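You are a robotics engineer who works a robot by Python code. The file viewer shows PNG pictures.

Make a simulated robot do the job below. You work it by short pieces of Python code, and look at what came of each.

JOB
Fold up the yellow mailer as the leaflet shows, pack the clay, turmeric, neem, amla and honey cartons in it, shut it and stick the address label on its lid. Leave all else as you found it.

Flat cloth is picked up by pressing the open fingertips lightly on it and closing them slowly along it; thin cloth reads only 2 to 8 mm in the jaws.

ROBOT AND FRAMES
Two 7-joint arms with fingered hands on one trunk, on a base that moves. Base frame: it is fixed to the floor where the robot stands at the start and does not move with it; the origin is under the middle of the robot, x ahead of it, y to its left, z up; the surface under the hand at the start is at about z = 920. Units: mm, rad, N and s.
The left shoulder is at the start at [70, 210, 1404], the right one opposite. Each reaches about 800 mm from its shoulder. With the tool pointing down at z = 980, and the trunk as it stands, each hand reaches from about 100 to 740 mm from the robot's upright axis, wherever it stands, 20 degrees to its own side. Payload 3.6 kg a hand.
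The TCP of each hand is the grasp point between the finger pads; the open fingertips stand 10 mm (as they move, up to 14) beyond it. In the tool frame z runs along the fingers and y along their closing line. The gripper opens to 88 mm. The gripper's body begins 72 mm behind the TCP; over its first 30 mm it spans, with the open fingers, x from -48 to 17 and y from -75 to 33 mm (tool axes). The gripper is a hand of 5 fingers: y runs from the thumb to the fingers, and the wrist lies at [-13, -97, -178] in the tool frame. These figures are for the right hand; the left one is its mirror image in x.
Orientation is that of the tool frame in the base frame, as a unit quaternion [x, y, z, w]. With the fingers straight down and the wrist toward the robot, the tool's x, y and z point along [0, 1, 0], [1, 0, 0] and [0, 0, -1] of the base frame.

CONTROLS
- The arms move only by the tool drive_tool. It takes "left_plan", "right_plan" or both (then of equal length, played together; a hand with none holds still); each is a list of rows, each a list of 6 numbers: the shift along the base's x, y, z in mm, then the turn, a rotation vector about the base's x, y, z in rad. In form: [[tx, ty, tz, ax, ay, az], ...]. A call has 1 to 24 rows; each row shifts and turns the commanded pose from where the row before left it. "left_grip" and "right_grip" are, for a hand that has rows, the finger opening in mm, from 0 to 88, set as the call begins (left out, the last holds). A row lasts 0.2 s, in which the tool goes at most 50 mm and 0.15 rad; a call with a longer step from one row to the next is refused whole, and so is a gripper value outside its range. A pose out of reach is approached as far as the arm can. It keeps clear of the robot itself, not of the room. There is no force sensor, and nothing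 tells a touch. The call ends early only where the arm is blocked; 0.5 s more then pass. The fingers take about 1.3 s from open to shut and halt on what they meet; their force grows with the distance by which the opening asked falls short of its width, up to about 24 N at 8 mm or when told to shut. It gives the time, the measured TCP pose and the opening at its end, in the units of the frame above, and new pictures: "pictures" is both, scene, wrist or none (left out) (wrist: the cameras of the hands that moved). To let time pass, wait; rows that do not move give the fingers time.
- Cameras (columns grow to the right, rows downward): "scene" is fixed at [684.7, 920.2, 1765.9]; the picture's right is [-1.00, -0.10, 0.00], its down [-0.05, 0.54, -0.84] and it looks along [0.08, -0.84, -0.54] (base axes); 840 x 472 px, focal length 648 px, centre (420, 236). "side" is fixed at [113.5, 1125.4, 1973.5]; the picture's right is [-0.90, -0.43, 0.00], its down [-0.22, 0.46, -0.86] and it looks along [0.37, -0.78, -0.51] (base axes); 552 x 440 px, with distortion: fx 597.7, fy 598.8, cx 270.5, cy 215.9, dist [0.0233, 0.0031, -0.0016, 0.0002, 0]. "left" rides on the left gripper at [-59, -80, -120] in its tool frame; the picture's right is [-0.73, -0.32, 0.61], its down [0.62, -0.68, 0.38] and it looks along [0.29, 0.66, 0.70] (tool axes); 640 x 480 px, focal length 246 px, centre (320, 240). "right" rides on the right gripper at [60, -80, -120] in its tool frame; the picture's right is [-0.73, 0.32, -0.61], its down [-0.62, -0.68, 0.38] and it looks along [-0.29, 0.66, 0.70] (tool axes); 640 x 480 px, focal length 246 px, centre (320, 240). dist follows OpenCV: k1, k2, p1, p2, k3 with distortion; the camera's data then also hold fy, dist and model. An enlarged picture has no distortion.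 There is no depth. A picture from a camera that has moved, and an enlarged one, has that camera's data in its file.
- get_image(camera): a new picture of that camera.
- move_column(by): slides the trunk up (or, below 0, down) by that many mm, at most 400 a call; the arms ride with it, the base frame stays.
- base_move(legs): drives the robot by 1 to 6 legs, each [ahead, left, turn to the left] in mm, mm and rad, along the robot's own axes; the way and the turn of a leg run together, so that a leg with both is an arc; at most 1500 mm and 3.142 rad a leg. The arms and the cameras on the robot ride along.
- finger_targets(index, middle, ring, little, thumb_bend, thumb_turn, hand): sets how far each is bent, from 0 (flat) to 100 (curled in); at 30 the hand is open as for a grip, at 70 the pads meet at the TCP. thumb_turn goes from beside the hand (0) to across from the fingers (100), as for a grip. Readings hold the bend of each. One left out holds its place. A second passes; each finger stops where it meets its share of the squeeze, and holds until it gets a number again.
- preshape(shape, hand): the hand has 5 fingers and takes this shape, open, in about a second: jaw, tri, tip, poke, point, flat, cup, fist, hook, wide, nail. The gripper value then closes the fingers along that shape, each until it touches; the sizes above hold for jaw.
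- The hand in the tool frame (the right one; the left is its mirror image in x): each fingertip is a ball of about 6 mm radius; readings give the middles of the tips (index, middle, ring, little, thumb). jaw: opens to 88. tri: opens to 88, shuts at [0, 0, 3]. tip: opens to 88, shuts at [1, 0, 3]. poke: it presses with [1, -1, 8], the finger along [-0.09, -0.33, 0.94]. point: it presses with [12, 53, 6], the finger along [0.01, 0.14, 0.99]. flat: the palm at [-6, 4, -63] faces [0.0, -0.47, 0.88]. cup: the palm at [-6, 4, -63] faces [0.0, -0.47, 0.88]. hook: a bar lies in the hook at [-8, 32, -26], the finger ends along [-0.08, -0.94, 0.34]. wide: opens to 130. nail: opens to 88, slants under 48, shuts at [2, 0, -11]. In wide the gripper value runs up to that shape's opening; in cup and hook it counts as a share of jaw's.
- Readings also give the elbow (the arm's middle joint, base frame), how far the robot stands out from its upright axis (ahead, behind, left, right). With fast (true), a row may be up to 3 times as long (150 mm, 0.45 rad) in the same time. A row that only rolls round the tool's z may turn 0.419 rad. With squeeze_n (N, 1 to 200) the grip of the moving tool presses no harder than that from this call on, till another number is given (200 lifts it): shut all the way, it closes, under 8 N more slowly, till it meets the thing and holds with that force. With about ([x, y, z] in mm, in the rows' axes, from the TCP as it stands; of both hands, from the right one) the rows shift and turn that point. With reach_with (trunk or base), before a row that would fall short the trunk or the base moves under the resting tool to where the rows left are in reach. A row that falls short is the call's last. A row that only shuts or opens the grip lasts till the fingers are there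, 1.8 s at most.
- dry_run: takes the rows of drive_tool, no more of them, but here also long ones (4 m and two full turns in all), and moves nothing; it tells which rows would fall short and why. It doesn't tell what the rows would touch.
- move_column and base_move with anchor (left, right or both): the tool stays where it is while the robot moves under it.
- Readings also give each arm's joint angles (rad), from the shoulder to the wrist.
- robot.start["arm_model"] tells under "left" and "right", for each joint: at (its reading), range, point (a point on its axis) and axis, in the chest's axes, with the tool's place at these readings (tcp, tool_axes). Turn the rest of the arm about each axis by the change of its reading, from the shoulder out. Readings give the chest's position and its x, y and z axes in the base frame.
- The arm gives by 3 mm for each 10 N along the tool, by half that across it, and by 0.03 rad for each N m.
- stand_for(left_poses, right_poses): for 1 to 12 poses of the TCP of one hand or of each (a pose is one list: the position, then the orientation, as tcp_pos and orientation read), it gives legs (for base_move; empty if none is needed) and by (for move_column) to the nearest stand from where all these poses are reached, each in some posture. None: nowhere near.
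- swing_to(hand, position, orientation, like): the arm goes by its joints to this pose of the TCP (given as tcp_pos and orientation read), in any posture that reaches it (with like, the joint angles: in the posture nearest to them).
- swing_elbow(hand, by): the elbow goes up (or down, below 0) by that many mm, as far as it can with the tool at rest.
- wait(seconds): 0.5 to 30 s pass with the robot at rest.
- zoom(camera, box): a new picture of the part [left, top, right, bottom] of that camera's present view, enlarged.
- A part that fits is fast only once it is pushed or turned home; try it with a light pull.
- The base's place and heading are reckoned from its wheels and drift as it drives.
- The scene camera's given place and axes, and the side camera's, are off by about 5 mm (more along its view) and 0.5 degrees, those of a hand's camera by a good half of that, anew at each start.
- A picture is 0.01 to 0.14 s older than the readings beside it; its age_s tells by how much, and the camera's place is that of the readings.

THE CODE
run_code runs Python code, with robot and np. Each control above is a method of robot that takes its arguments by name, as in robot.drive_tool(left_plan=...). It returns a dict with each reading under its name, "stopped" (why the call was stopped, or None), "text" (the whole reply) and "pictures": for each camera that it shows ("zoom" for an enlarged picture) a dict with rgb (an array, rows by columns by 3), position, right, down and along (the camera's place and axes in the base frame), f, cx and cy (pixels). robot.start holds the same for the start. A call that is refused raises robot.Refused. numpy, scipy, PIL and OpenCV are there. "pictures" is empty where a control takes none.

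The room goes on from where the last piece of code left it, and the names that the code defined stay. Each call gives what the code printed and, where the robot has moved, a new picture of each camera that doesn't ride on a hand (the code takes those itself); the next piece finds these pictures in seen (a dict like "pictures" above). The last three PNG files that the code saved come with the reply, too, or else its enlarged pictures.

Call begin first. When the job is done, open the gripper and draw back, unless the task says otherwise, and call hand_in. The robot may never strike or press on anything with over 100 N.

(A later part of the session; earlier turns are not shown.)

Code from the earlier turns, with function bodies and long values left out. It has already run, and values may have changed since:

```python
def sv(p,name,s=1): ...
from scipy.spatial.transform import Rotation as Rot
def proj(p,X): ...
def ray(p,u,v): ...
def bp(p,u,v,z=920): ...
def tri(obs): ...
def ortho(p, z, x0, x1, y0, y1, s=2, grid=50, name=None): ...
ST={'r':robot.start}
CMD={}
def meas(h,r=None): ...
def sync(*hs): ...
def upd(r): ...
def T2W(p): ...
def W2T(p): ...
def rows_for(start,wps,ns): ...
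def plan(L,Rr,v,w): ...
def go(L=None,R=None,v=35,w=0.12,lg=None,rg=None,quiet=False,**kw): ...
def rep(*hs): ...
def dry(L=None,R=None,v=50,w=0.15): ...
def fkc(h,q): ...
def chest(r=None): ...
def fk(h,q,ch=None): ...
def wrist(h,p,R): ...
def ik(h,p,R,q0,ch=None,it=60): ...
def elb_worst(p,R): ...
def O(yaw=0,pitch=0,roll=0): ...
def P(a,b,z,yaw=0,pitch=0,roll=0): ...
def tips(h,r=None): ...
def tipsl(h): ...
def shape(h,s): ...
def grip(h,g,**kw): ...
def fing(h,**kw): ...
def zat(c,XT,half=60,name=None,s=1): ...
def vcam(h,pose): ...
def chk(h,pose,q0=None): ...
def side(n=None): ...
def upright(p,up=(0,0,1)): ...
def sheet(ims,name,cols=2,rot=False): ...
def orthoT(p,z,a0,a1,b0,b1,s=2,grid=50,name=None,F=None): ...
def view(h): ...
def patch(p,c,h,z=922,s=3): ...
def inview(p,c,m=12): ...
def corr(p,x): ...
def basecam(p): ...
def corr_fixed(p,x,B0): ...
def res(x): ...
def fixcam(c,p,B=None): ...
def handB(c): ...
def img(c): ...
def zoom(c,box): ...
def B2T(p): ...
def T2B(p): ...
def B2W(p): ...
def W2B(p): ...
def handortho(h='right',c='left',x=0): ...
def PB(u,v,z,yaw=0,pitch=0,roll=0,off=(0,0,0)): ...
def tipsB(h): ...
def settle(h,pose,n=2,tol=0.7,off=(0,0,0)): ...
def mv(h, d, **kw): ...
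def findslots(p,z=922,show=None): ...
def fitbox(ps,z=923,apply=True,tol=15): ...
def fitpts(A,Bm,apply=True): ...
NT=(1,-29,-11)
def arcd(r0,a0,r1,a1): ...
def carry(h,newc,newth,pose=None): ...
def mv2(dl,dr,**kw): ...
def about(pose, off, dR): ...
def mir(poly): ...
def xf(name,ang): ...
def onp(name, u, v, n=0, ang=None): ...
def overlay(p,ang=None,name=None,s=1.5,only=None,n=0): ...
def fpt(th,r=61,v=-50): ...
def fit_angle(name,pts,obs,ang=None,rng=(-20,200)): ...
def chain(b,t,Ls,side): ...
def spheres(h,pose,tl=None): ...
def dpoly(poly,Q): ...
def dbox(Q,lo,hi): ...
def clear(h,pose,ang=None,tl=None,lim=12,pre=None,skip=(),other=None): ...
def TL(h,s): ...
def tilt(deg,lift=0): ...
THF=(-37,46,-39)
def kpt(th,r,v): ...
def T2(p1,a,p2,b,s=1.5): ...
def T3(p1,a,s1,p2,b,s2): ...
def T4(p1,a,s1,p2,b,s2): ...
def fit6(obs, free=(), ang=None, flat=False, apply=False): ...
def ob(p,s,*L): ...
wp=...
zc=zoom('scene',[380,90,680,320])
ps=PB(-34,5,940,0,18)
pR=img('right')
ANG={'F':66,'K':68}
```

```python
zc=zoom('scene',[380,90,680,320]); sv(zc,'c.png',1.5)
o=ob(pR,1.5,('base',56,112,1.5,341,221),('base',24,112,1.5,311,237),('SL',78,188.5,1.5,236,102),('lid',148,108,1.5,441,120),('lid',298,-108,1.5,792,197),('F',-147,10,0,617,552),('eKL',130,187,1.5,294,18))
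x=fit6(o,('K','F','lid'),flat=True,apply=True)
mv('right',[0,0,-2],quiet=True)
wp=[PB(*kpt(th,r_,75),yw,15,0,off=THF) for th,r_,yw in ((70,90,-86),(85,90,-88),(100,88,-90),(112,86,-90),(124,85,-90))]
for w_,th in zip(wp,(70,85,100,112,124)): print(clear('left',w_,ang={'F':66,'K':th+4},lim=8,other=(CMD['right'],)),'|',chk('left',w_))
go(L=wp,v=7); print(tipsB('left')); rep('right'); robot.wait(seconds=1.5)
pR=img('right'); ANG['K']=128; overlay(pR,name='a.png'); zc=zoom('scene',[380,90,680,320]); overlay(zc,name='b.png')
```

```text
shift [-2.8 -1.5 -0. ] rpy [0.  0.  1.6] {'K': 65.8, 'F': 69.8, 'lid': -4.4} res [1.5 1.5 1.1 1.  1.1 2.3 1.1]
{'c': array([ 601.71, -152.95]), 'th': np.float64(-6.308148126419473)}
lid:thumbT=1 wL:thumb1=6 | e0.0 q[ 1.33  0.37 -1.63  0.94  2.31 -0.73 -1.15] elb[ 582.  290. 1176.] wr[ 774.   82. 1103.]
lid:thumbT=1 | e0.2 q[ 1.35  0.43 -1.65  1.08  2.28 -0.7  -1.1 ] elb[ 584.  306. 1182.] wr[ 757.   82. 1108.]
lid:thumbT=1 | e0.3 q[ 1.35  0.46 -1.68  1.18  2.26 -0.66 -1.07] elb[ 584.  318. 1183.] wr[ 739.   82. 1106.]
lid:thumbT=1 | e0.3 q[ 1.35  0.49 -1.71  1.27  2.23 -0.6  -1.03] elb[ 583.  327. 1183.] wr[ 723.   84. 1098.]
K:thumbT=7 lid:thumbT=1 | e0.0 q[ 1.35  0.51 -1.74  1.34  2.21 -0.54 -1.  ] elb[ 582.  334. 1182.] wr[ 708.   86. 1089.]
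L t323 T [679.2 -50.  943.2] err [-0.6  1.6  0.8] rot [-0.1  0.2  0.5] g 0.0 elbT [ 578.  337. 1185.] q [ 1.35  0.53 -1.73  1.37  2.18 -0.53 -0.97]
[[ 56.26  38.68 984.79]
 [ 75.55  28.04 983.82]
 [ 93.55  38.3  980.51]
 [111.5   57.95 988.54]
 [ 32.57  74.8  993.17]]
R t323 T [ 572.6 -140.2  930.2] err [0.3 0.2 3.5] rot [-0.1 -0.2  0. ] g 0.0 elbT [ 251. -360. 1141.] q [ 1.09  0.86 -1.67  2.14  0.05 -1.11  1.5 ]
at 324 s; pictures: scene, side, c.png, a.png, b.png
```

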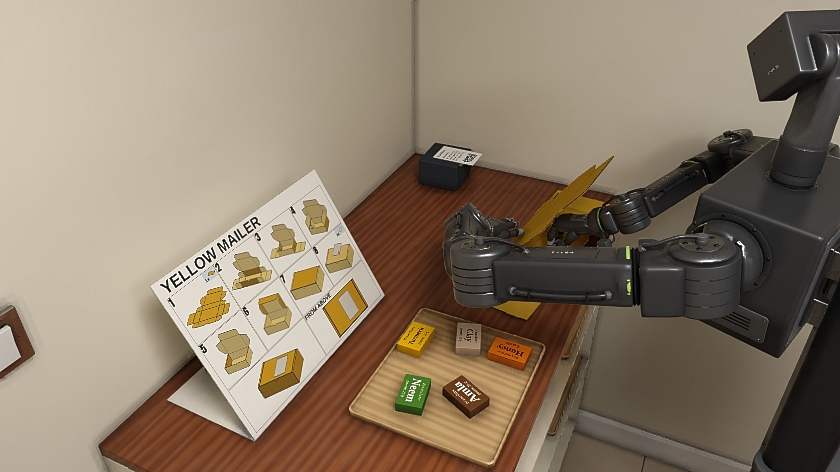

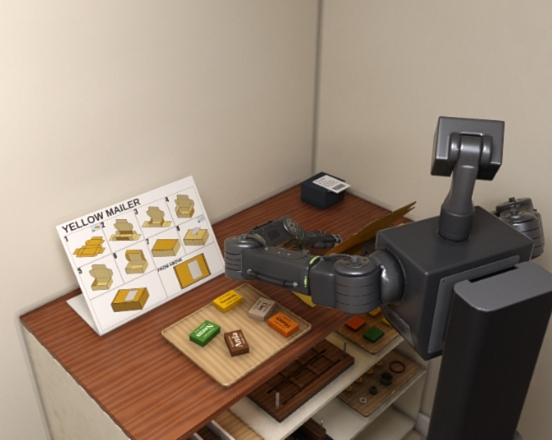

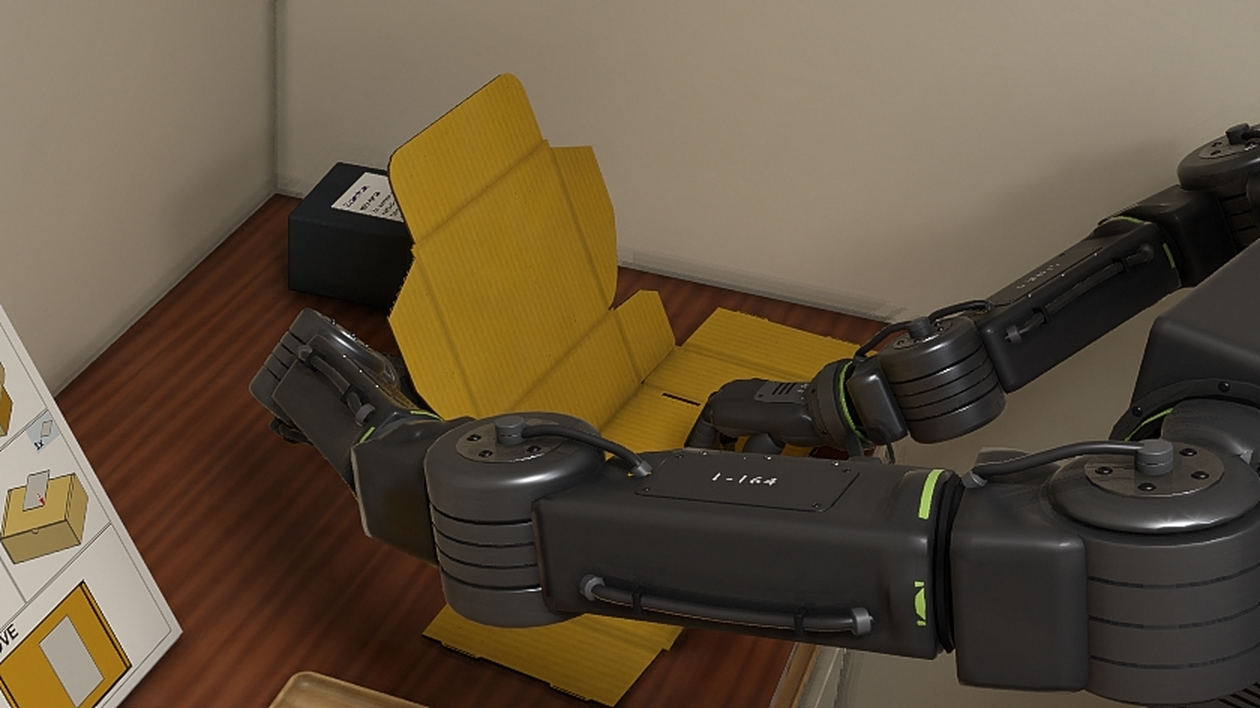

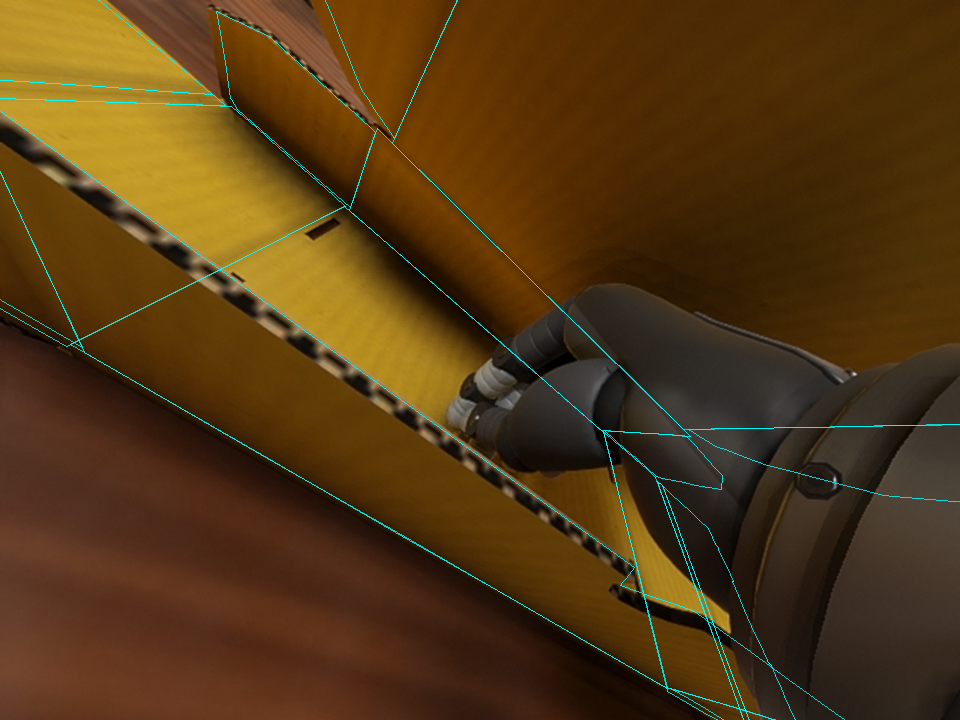

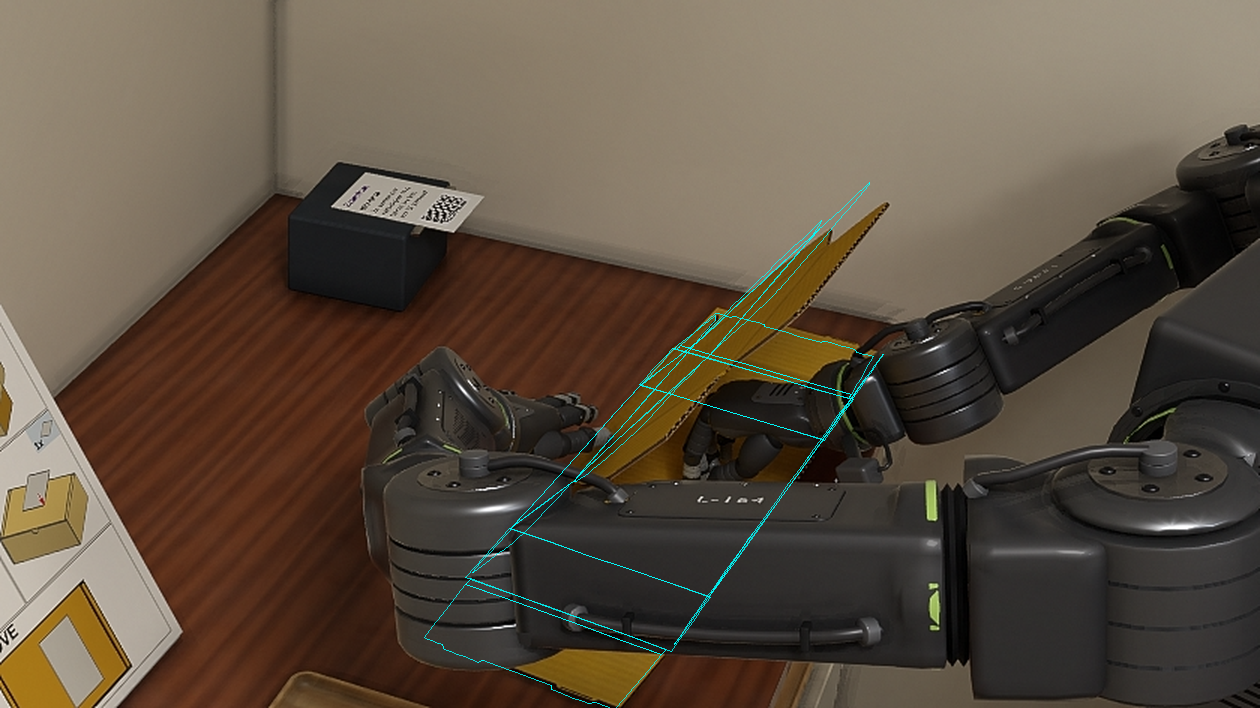

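```python
go(L=[PB(*kpt(th,r_,75),yw,15,0,off=THF) for th,r_,yw in ((110,86,-90),(95,88,-90),(80,90,-88),(68,90,-86))],v=9)
robot.wait(seconds=2)
pR=img('right'); ANG['K']=88; ANG['lid']=0; overlay(pR,name='a.png'); zc=zoom('scene',[380,90,680,320]); overlay(zc,name='b.png')
```

```text
L t327 T [759.1 -57.2 954.1] err [ 0.7  0.5 -1.3] rot [-0.1  0.1  0.3] g 0.0 elbT [ 581.  291. 1176.] q [ 1.33  0.38 -1.61  0.95  2.29 -0.73 -1.14]
at 329 s; pictures: scene, side, a.png, b.png
```

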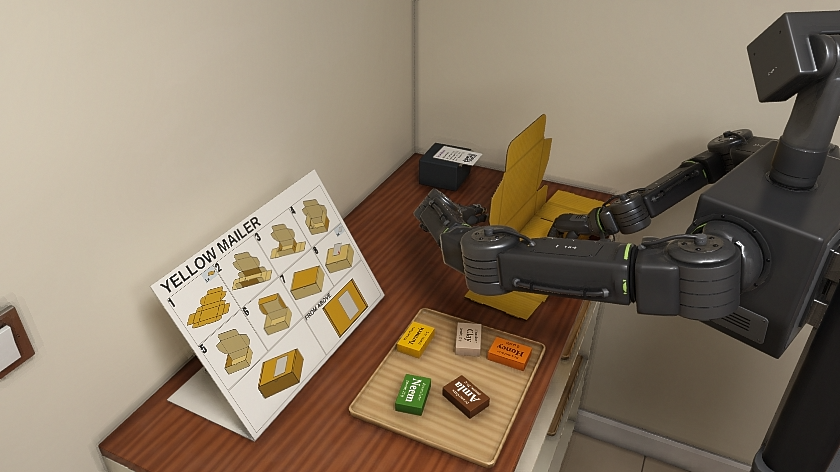

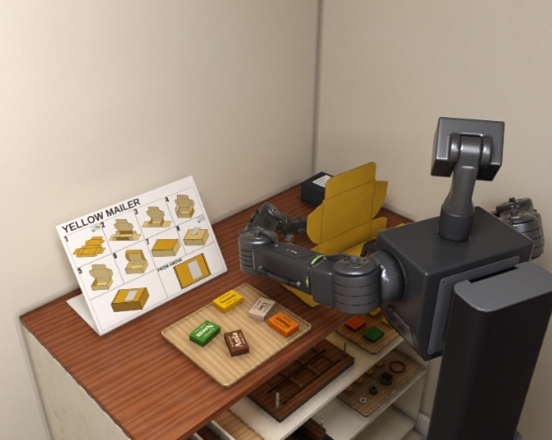

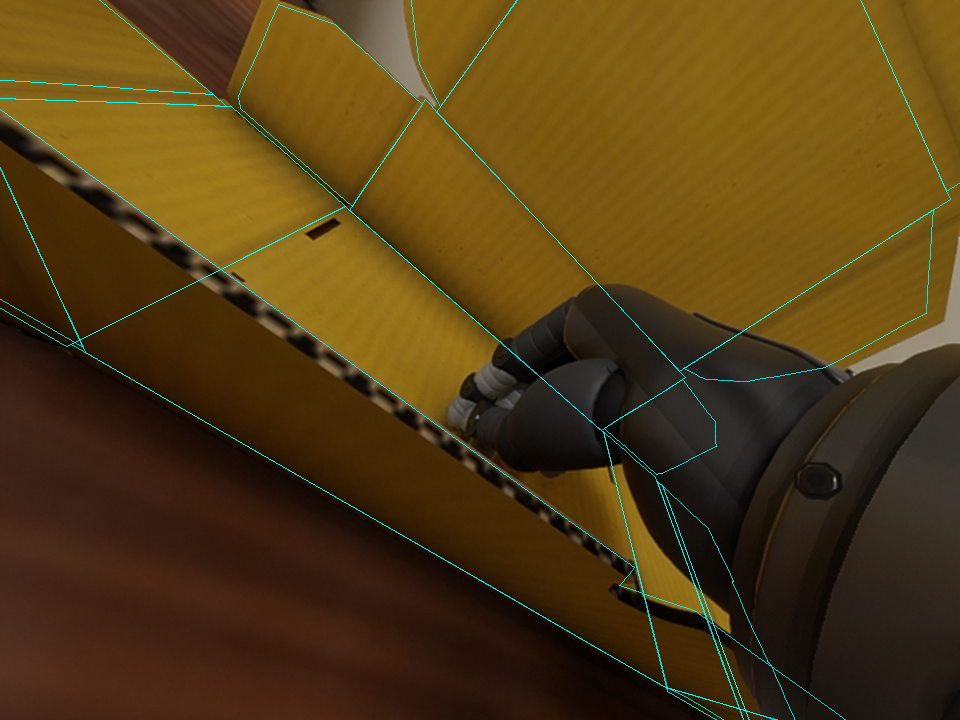

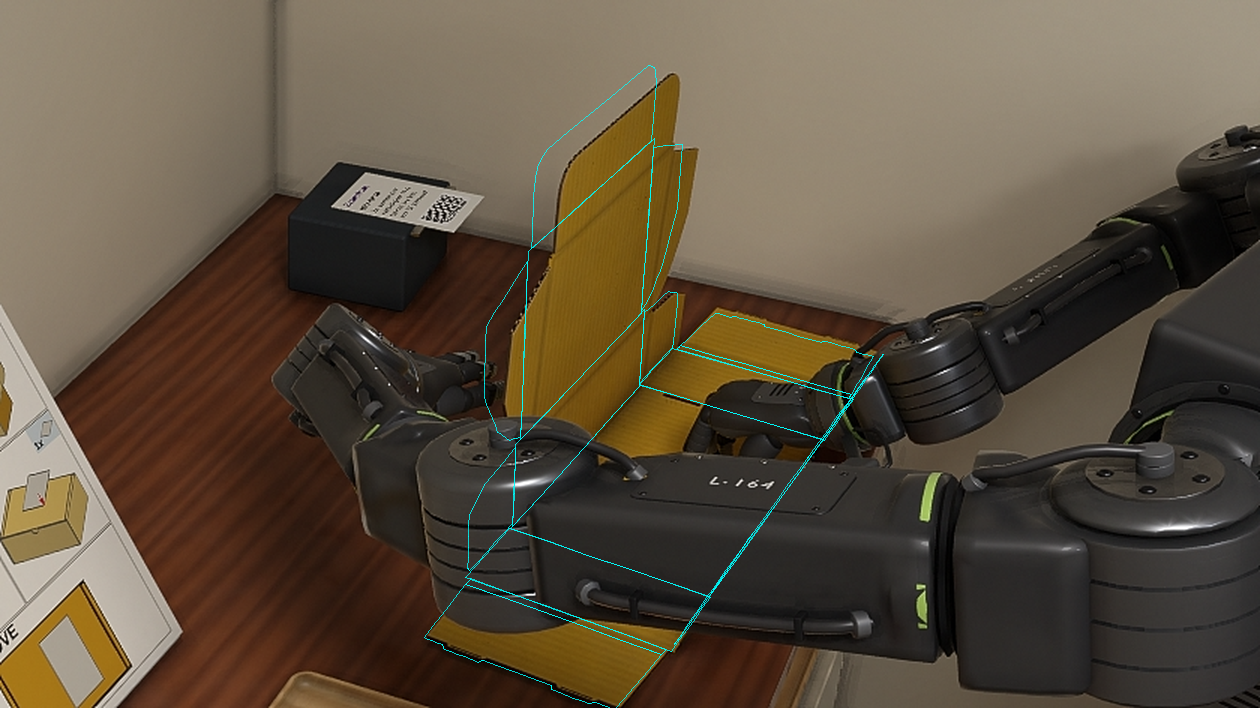

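```python
ANG={'F':69,'K':92}
def path_clear(h,wps,ang=None,tl=None,lim=8,n=4,other=None,skip=()):
    p,R=CMD[h]
    for i,(q,Q) in enumerate(wps):
        out=[]
        for s in np.arange(1,n+1)/n:
            ps=(p+(q-p)*s,Rot.from_rotvec((Q*R.inv()).as_rotvec()*s)*R); c=clear(h,ps,ang,tl,lim,other=other,skip=skip)
            if c: out.append('%.2f[%s]'%(s,c))
        print(i,' '.join(out),'|',chk(h,(q,Q))); p,R=q,Q
wp=[PB(120,255,1015,-84,12,0,off=THF),PB(-20,255,1030,-70,5,0,off=THF)]
path_clear('left',wp); go(L=wp)
shape('left','jaw'); grip('left',88)
wp=[PB(-40,5,1015,0,15),PB(-110,-60,1030,0,20)]; path_clear('right',wp); go(R=wp)
shape('right','nail'); grip('right',46)
pL=img('left'); pR=img('right'); fitbox([pL,pR]); overlay(pL,name='a.png'); overlay(pR,name='b.png')
```

```text
0  | e0.1 q[ 1.34  0.8  -1.59  1.15  2.33 -0.89 -1.26] elb[ 566.  418. 1192.] wr[ 799.  256. 1121.]
1  | e0.0 q[ 1.94  1.11 -2.33  2.08  1.6  -0.39 -0.14] elb[ 517.  506. 1284.] wr[ 621.  264. 1156.]
L t331 T [635.  153.1 989.8] err [-0.7  0.4  2.7] rot [-0.3 -0.3  0.2] g 0.0 elbT [ 503.  520. 1249.] q [ 1.64  1.2  -1.97  2.1   1.52 -0.53 -0.14]
0  | e0.0 q[ 1.29  0.95 -1.59  2.29  0.4  -1.17  1.35] elb[ 245. -371. 1194.] wr[ 422. -141. 1162.]
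1  | e7.7 q[ 1.32  1.35 -1.7   2.49  0.26 -0.94  1.36] elb[ 128. -394. 1223.] wr[ 340. -201. 1162.]
R t335 T [ 494.9 -196.1 1028.3] err [ 9.1  4.4 -1.7] rot [0.  0.6 0.3] g 0.0 elbT [ 136. -395. 1211.] q [ 1.22  1.31 -1.58  2.52  0.27 -1.02  1.34]
n 5 shift [-2.2  1.2] turn 0.18 res 1.3
{'c': array([ 599.67, -151.52]), 'th': np.float64(-6.126034795016704)}
at 338 s; pictures: scene, side, a.png, b.png
```

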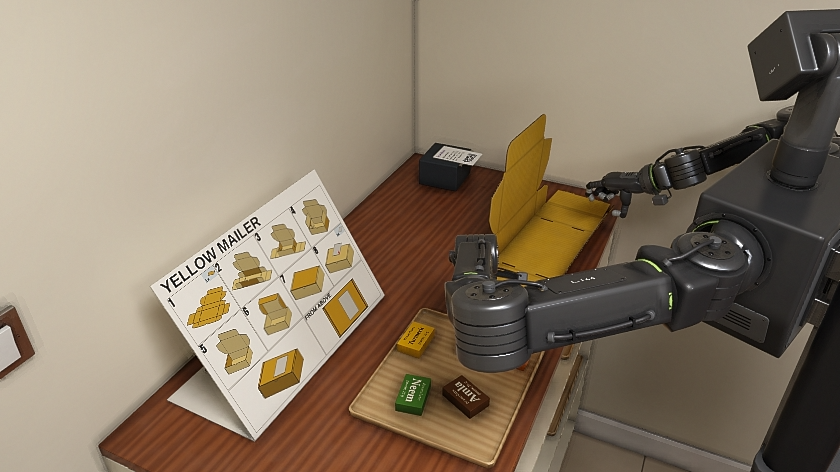

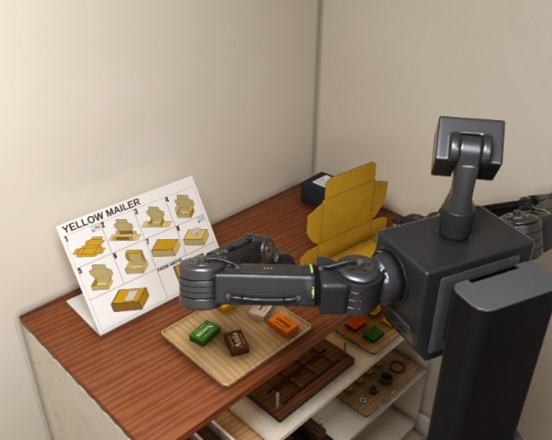

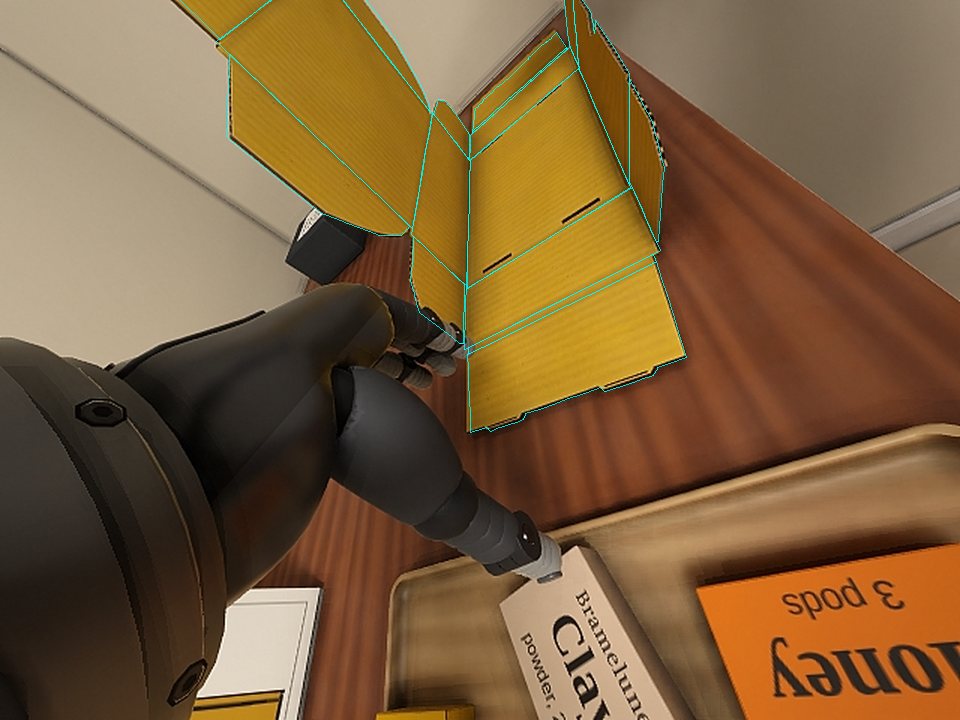

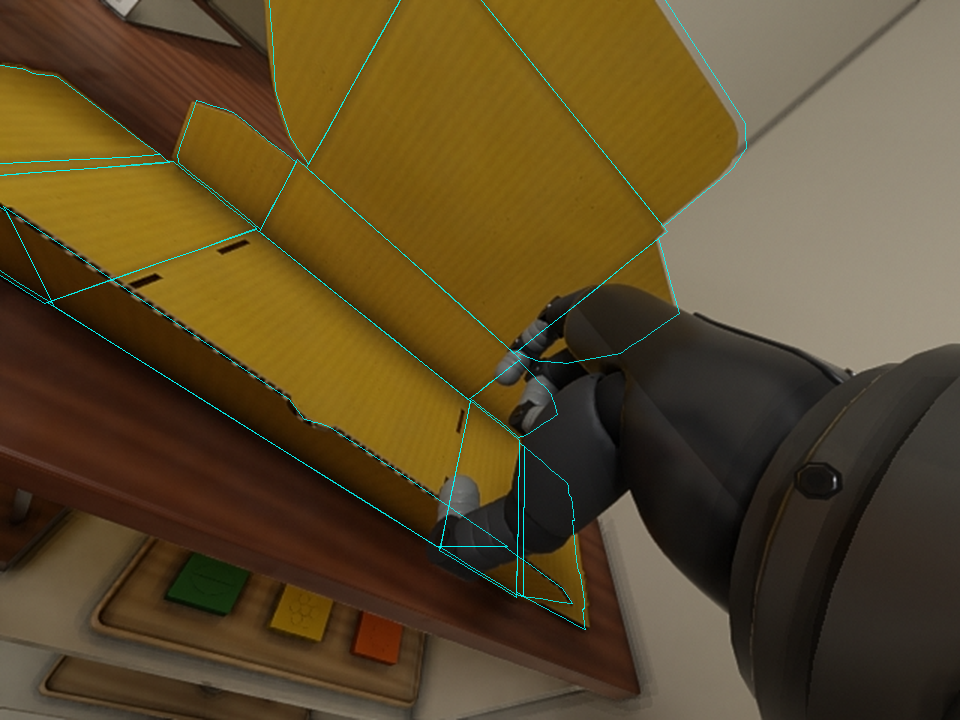

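```python
r=upd(robot.move_column(by=110)); sync(); rep()
_go=go
def go(L=None,R=None,force=False,**kw):
    if not force:
        for h,W in (('left',L),('right',R)):
            if W is None: continue
            q=ST['r'][h+'_joint angles']
            for p,Q in ([W] if isinstance(W,tuple) else W):
                q,e,pts=ik(h,p,Q,q); eb=W2T(pts[3]); wr=W2T(pts[5])
                if e>3 or eb[1]<-392 or wr[1]<-415 or (eb[0]>400 and eb[2]<1045):
                    raise RuntimeError('precheck %s e%.1f elb%s wr%s q%s at %s'%(h,e,eb.round(0),wr.round(0),q.round(2),W2T(p).round(0)))
    r=_go(L=L,R=R,**kw)
    if 'short' in r['text'].split('chest axes')[-1]: print('!!',r['text'].split('chest axes')[-1][-300:])
    return r
wp=[PB(10,110,1040,-75,-1),PB(15,55,960,-75,-1),PB(15,55,938,-75,-1)]; path_clear('left',wp); go(L=wp); settle('left',wp[-1]); mv('left',[0,0,-11],v=5)
wp=[PB(-125,-50,1030,0,20,off=NT),PB(*fpt(50,64),0,25,off=NT)]; path_clear('right',wp); go(R=wp,v=25)
go(R=[PB(*fpt(a,r_),0,pt,off=NT) for a,r_,pt in ((65,62,25),(80,61,25),(95,60,22),(110,59,18),(122,59,14))],v=8); print(tipsB('right')[4])
robot.wait(seconds=1.5)
pL=img('left'); ANG['F']=128; I=[overlay(pL,s=1)]
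go(R=[PB(*fpt(a,r_),0,pt,off=NT) for a,r_,pt in ((100,62,18),(80,62,22),(60,64,25))],v=8); robot.wait(seconds=1)
pL=img('left');pR=img('right'); fitbox([pL]); ANG['F']=90
I+=[overlay(pL,s=1),overlay(pR,s=1)]; sheet(I,'a.png')
```

```text
L t342 T [ 636.6  151.6 1098.9] err [0. 0. 0.] rot [0. 0. 0.] g 79.7 elbT [ 506.  521. 1360.] q [ 1.68  1.2  -2.01  2.09  1.54 -0.52 -0.14]
R t342 T [ 495.2 -194.5 1139.2] err [0. 0. 0.] rot [0. 0. 0.] g 46.4 elbT [ 141. -398. 1326.] q [ 1.28  1.31 -1.64  2.52  0.27 -1.02  1.36]
0 0.75[wL:litT=8] 1.00[lid:litT=8] | e0.0 q[ 1.55  0.46 -1.98  1.67  1.33 -0.55  0.28] elb[ 590.  318. 1337.] wr[ 619.   51. 1220.]
1 0.25[lid:litT=7] 0.50[lid:litT=7] 0.75[K:litT=6 lid:litT=6] 1.00[K:litT=5 lid:lit1=6 wL:wr6=7] | e0.3 q[ 1.37  0.22 -2.01  1.33  1.34 -0.44  0.21] elb[ 576.  247. 1284.] wr[ 618.   -4. 1140.]
2 0.25[K:litT=6 lid:lit1=7 wL:wr6=6] 0.50[K:litT=6 lid:lit1=7 wL:wr6=6] 0.75[K:litT=6 lid:lit0=8 wL:wr6=5] 1.00[base:midT=4 K:litT=6 wL:wr6=5 table:midT=7] | e0.0 q[ 1.33  0.2  -2.03  1.27  1.36 -0.4   0.18] elb[ 571.  241. 1271.] wr[ 618.   -4. 1118.]
L t345 T [618.3 -98.2 939.5] err [-2.2  0.3  1.5] rot [ 0.1 -0.1  0.1] g 79.7 elbT [ 569.  249. 1265.] q [ 1.29  0.23 -1.95  1.31  1.24 -0.46  0.22]
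L t348 T [618.3 -99.1 931.2] err [-2.8  0.1  5.8] rot [-1.1 -0.5  0.2] g 78.6 elbT [ 568.  251. 1254.] q [ 1.26  0.23 -1.95  1.27  1.24 -0.42  0.19]
0  | e0.1 q[ 1.03  1.17 -1.75  2.28 -0.16 -0.92  1.59] elb[ 163. -384. 1279.] wr[ 348. -188. 1164.]
1 1.00[F:ring2=6] | e0.1 q[ 0.86  1.07 -1.76  2.09 -0.5  -0.89  1.81] elb[ 173. -371. 1244.] wr[ 344. -188. 1093.]
R t351 T [ 507.7 -193.   972.3] err [ 0.2 -0.1 -0.5] rot [ 0.1  0.  -0.1] g 46.4 elbT [ 171. -372. 1241.] q [ 0.83  1.07 -1.72  2.09 -0.5  -0.88  1.79]
R t354 T [ 578.8 -202.2  967.7] err [-0.6 -1.6 -0.2] rot [-0.1 -0.2  0. ] g 46.8 elbT [ 240. -361. 1252.] q [ 1.07  0.9  -1.76  1.87  0.03 -0.78  1.52]
[-47.04 -52.87 971.45]
R t358 T [ 518.2 -196.6  979.5] err [ 1.6 -2.7  0.3] rot [ 0.  -0.1 -0. ] g 46.2 elbT [ 176. -373. 1241.] q [ 0.83  1.07 -1.69  2.09 -0.47 -0.87  1.75]
n 4 shift [ 3.3 -1.7] turn 0.83 res 1.4
{'c': array([ 602.76, -153.56]), 'th': np.float64(-5.296869249727304)}
at 360 s; pictures: scene, side, a.png
```

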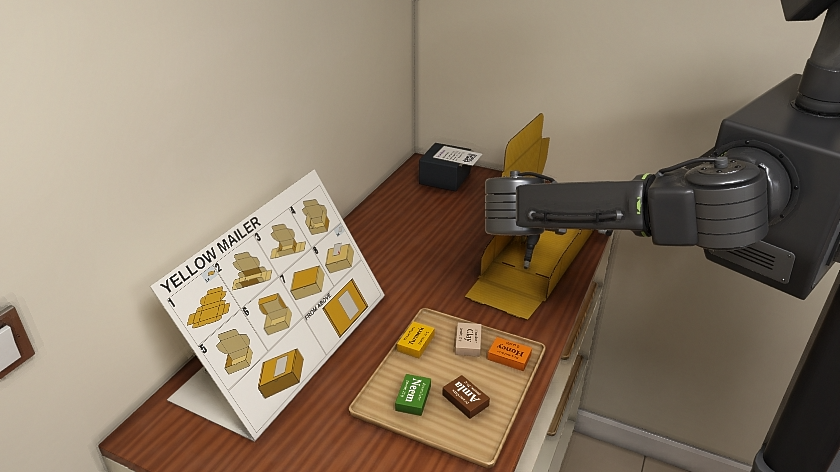

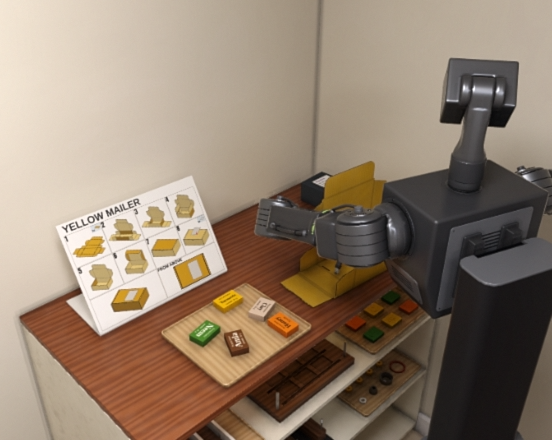

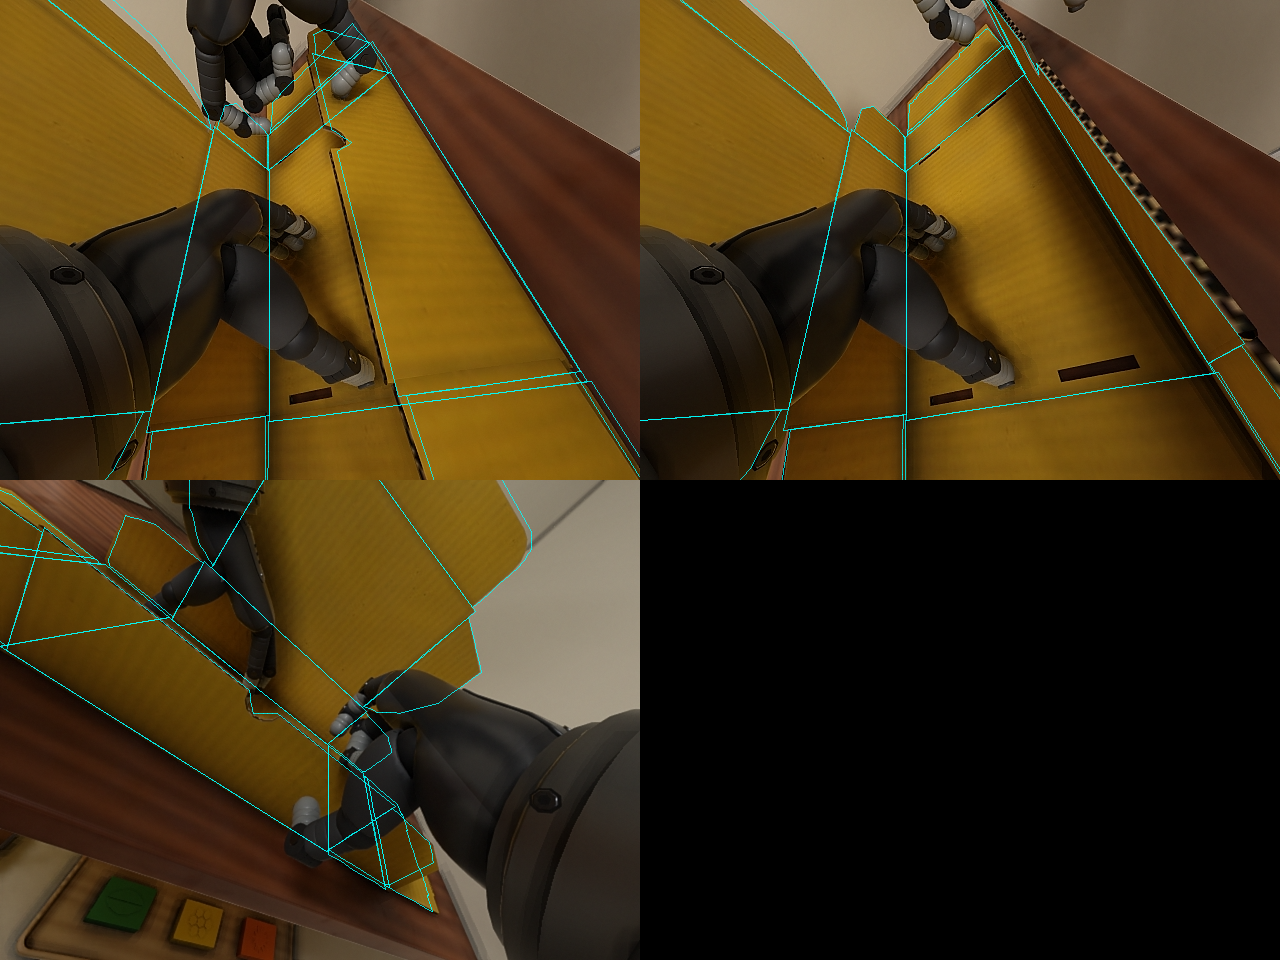

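```python
ANG={'F':89,'K':92}
go(R=PB(*fpt(50,80),0,25,off=NT),quiet=True); go(R=PB(-135,-120,1020,0,20,off=NT))
shape('right','jaw'); grip('right',88); fing('right',index=100,middle=100,ring=100,little=100); robot.wait(seconds=1); upd(robot.wait(seconds=0.5)); print(tipsl('right'))
PEG=tuple(tipsl('right')[4])
def earpt(name,phi,r=50,h=46,d=8):
    sg=1 if name[2]=='L' else -1; su=-1 if name[1]=='F' else 1
    a=dict(ANG); a[name]=phi; return onp(name,su*(77+h),sg*(115.5+r),-d,a),a
seq=[(-15,-10),(0,-10),(30,-5),(60,0),(90,5),(110,10),(130,10)]
for phi,yw in seq:
    p,a=earpt('eFR',phi,h=48); ps=PB(*p,yw,17,off=PEG); print(phi,p.round(0),clear('right',ps,a,lim=10,other=(CMD['left'],)),'|',chk('right',ps))
```

```text
R t364 T [ 486.5 -267.  1019.3] err [-1.6 -2.6 -0.3] rot [ 0.3 -0.2 -0. ] g 46.2 elbT [ 116. -391. 1303.] q [ 0.97  1.34 -1.69  2.16 -0.23 -0.62  1.62]
[[  3.1 -14.  -16.6]
 [ -7.7 -11.1 -43.9]
 [-19.2 -17.9 -40.2]
 [-27.2 -17.9 -35.3]
 [ -0.1 -51.3   1.7]]
-15 [ -99. -162.  969.] eFR:thumb2=-2 | e0.0 q[ 1.02  1.17 -1.69  1.87 -0.06 -0.64  1.61] elb[ 163. -385. 1282.] wr[ 394. -292. 1127.]
0 [ -86. -166.  969.] eFR:thumb2=-2 | e0.0 q[ 1.03  1.14 -1.69  1.83 -0.03 -0.62  1.59] elb[ 172. -383. 1280.] wr[ 406. -297. 1128.]
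30 [ -60. -163.  970.] eFR:thumb2=-2 | e0.0 q[ 1.08  1.08 -1.71  1.73  0.04 -0.51  1.51] elb[ 192. -380. 1279.] wr[ 431. -305. 1128.]
60 [ -39. -147.  970.] eFR:thumb2=-2 | e0.0 q[ 1.13  1.01 -1.74  1.67  0.1  -0.44  1.43] elb[ 213. -375. 1277.] wr[ 454. -300. 1129.]
90 [ -28. -124.  970.] eFR:thumb2=-2 | e0.0 q[ 1.15  0.96 -1.76  1.65  0.13 -0.4   1.38] elb[ 229. -370. 1276.] wr[ 467. -286. 1129.]
110 [ -28. -106.  970.] eFR:thumb2=-1 | e0.0 q[ 1.18  0.94 -1.79  1.66  0.14 -0.36  1.34] elb[ 236. -368. 1278.] wr[ 470. -277. 1129.]
130 [-34. -89. 970.] eFR:thumb2=-1 | e0.0 q[ 1.15  0.94 -1.78  1.71  0.11 -0.42  1.35] elb[ 235. -367. 1274.] wr[ 465. -260. 1129.]
at 369 s; pictures: scene, side
```

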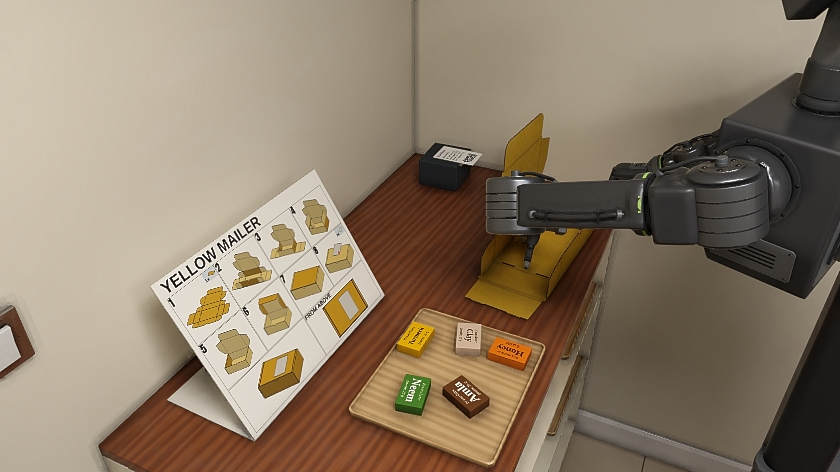

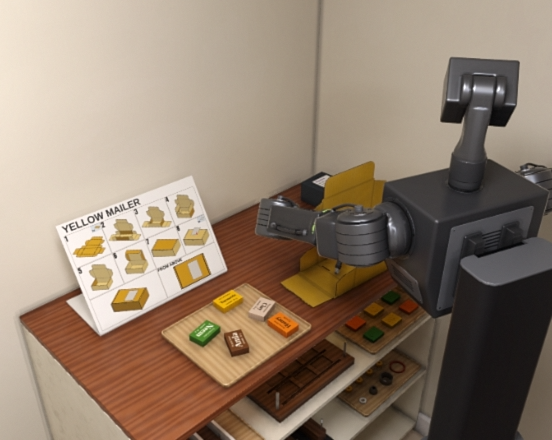

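```python
r=upd(robot.swing_elbow(hand='right',by=-110)); rep('right')
def earwp(name,seq,off,pit,r=50,h=50,d=8.5):
    return [PB(*earpt(name,phi,r,h,d)[0],yw,pit,off=off) for phi,yw in seq]
p0=earpt('eFR',-18,h=50)[0]
go(R=[PB(p0[0],p0[1],1015,-10,21,off=PEG),PB(*p0,-10,21,off=PEG)],v=20)
go(R=earwp('eFR',[(0,-10),(15,-8),(30,-5),(45,-3),(60,0)],PEG,21),v=6)
ANG['eFR']=60; I=[overlay(img('left'),s=1),overlay(img('right'),s=1)]
go(R=earwp('eFR',[(75,2),(90,5),(105,8),(118,10),(131,10)],PEG,21),v=6); robot.wait(seconds=1)
ANG['eFR']=131; I+=[overlay(img('left'),s=1),overlay(img('right'),s=1)]
go(R=earwp('eFR',[(110,8),(90,5),(70,0)],PEG,21),v=8); robot.wait(seconds=1)
ANG['eFR']=90; I+=[overlay(img('left'),s=1),overlay(img('right'),s=1)]; sheet(I,'a.png')
```

```text
R t373 T [ 486.7 -267.  1018.8] err [-1.4 -2.5 -0.8] rot [ 0.2 -0.2  0. ] g 53.0 elbT [  55. -335. 1197.] q [-0.16  1.04 -0.33  2.16  0.25 -0.63  0.76]
R t375 T [ 533.  -319.8  991.6] err [-0.1 -3.3  0.5] rot [-0.1  0.1  0.1] g 53.0 elbT [  90. -313. 1156.] q [ 0.01  0.87 -0.37  1.92  0.19 -0.65  0.74]
R t379 T [ 596.4 -303.3  991.6] err [-1.1 -1.8 -0.5] rot [-0.2  0.1  0.3] g 54.9 elbT [ 154. -324. 1162.] q [ 0.32  0.84 -0.62  1.71  0.45 -0.55  0.49]
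R t382 T [ 606.4 -237.2  992.1] err [-0.8 -2.1 -0.1] rot [-0.1  0.   0.1] g 53.1 elbT [ 167. -320. 1154.] q [ 0.38  0.81 -0.73  1.76  0.51 -0.54  0.39]
R t386 T [ 604.8 -295.9  991.1] err [ 1.6 -1.2 -1.1] rot [ 0.  -0.1  0. ] g 52.9 elbT [ 158. -320. 1156.] q [ 0.32  0.81 -0.61  1.7   0.43 -0.56  0.49]
at 388 s; pictures: scene, side, a.png
```

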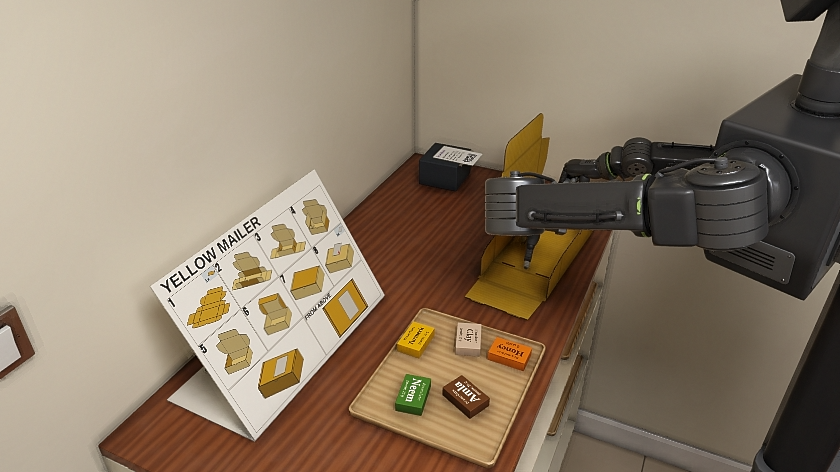

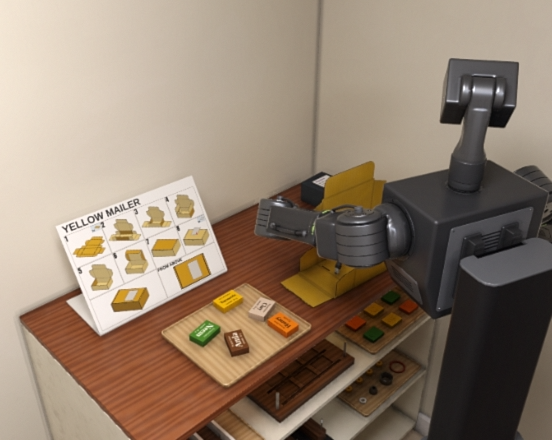

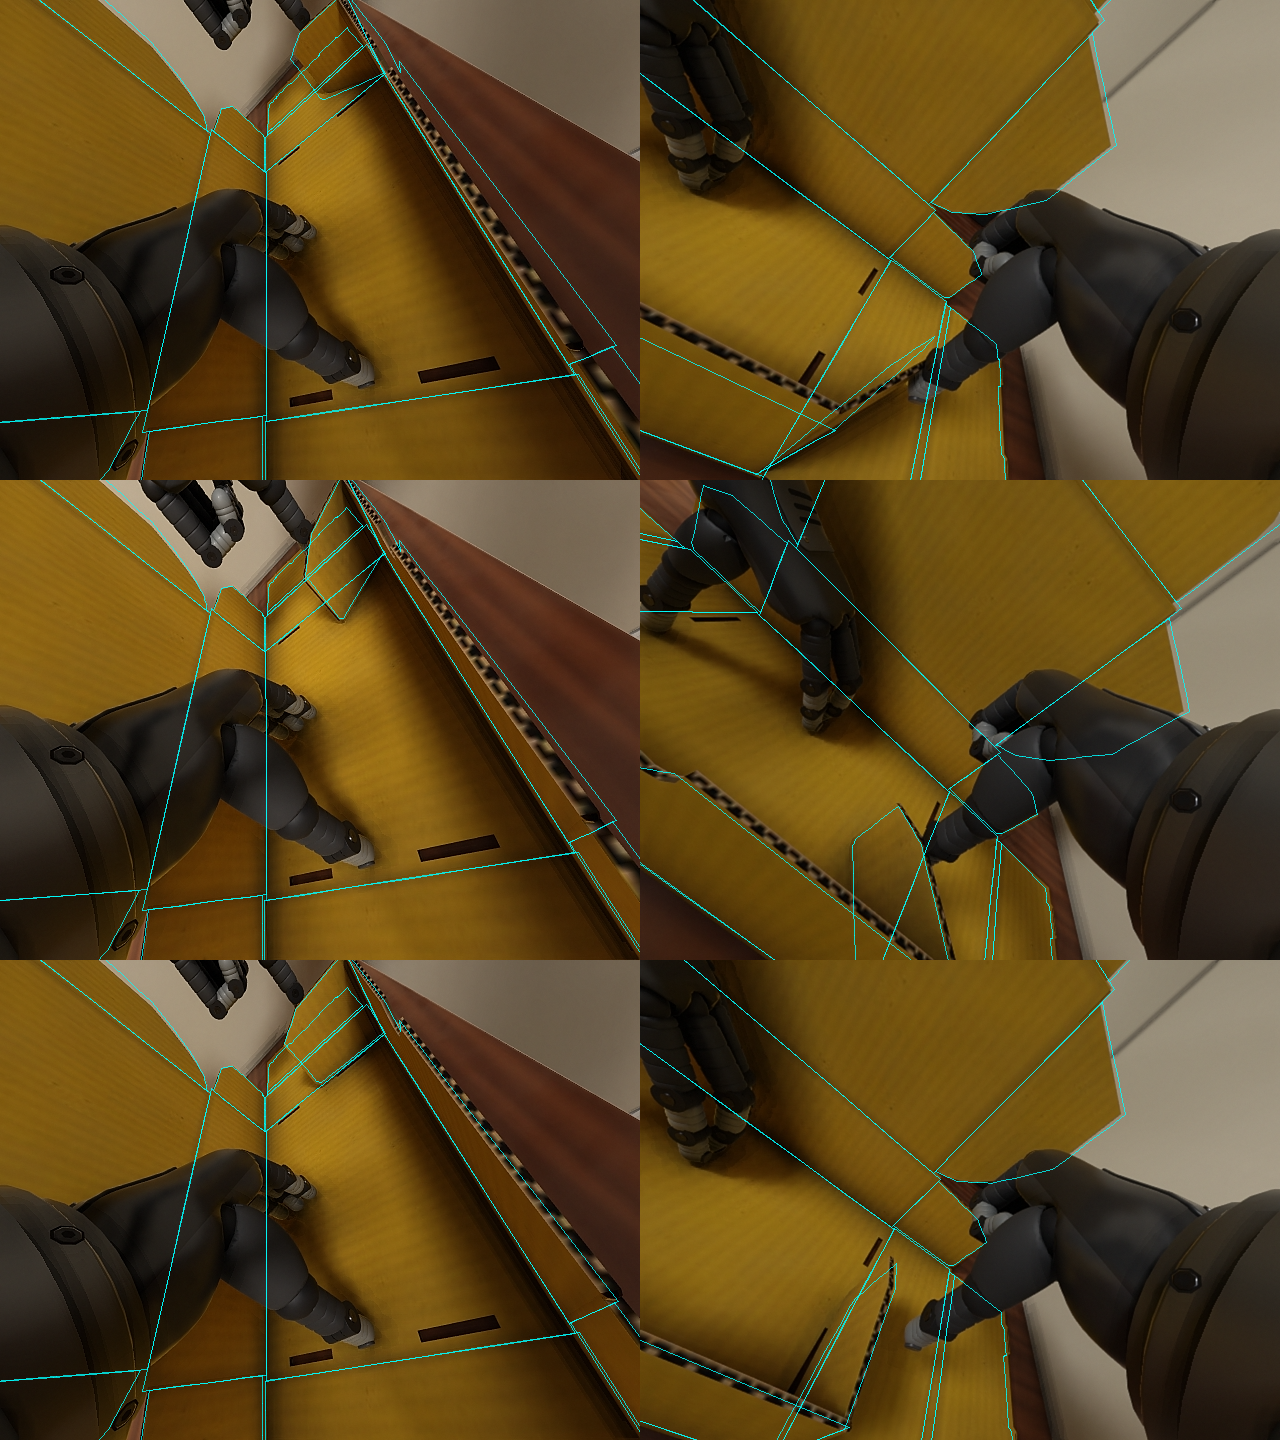

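```python
ANG['eFR']=89
mv('right',[0,-25,45],quiet=True); shape('right','jaw'); grip('right',88); robot.wait(seconds=1); upd(robot.wait(seconds=0.5)); print(tipsl('right'))
IDX=tuple(tipsl('right')[0])
seq=[(-14,0),(0,0),(15,3),(30,8),(45,14),(60,20),(75,26),(90,32),(105,38),(118,42),(131,45)]
for phi,yw in seq[::2]:
    p,a=earpt('eKR',phi,54,46); ps=PB(*p,yw,3,off=IDX); print(phi,p.round(0),clear('right',ps,a,lim=10,other=(CMD['left'],)),'|',chk('right',ps))
p0=earpt('eKR',-14,56,46)[0]
wp=[PB(40,-185,1020,0,3,off=IDX),PB(p0[0],p0[1]-6,1015,0,3,off=IDX),PB(*p0,0,3,off=IDX)]; path_clear('right',wp)
```

```text
[[  5.1  46.2   2.7]
 [ -9.   50.2   2.7]
 [-23.1  51.3  -0.7]
 [-34.6  45.4 -15. ]
 [  0.5 -50.6   0.9]]
-14 [  96. -166.  968.] eKR:idxT=1 wR:idx0=-5 | e0.0 q[ 0.7   0.71 -0.84  1.31  0.83 -0.79  0.19] elb[ 241. -321. 1184.] wr[ 530. -331. 1141.]
15 [  69. -170.  967.] eKR:idxT=0 | e0.2 q[ 0.65  0.81 -0.85  1.41  0.9  -0.76  0.15] elb[ 215. -335. 1190.] wr[ 503. -340. 1140.]
45 [  43. -159.  966.] eKR:idxT=1 | e0.0 q[ 0.68  0.9  -0.95  1.44  1.17 -0.68 -0.13] elb[ 199. -351. 1209.] wr[ 483. -357. 1139.]
75 [  25. -137.  966.] eKR:idx2=-2 | e0.0 q[ 0.73  0.94 -1.03  1.43  1.43 -0.68 -0.46] elb[ 198. -357. 1219.] wr[ 479. -363. 1139.]
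105 [  21. -109.  966.] eKR:idx2=-4 | e0.0 q[ 0.78  0.89 -1.08  1.37  1.61 -0.76 -0.76] elb[ 214. -353. 1220.] wr[ 495. -362. 1138.]
131 [ 29. -86. 966.] eKR:idx2=-4 | e0.0 q[ 0.83  0.82 -1.1   1.3   1.67 -0.83 -0.9 ] elb[ 236. -344. 1216.] wr[ 518. -353. 1139.]
0  | e0.0 q[ 0.6   0.95 -0.76  1.63  0.89 -0.88  0.28] elb[ 180. -356. 1212.] wr[ 472. -345. 1193.]
1 0.50[wR:idx1=0] 0.75[wR:idx0=-4] 1.00[wR:idx0=-7] | e0.1 q[ 0.75  0.77 -0.82  1.4   0.88 -0.89  0.21] elb[ 237. -335. 1202.] wr[ 530. -339. 1188.]
2 0.25[wR:idx0=-7] 0.50[wR:idx0=-8] 0.75[wR:idx0=-8] 1.00[wR:idx0=-4] | e0.0 q[ 0.7   0.71 -0.84  1.31  0.84 -0.79  0.19] elb[ 241. -321. 1184.] wr[ 530. -333. 1141.]
at 394 s; pictures: scene, side
```

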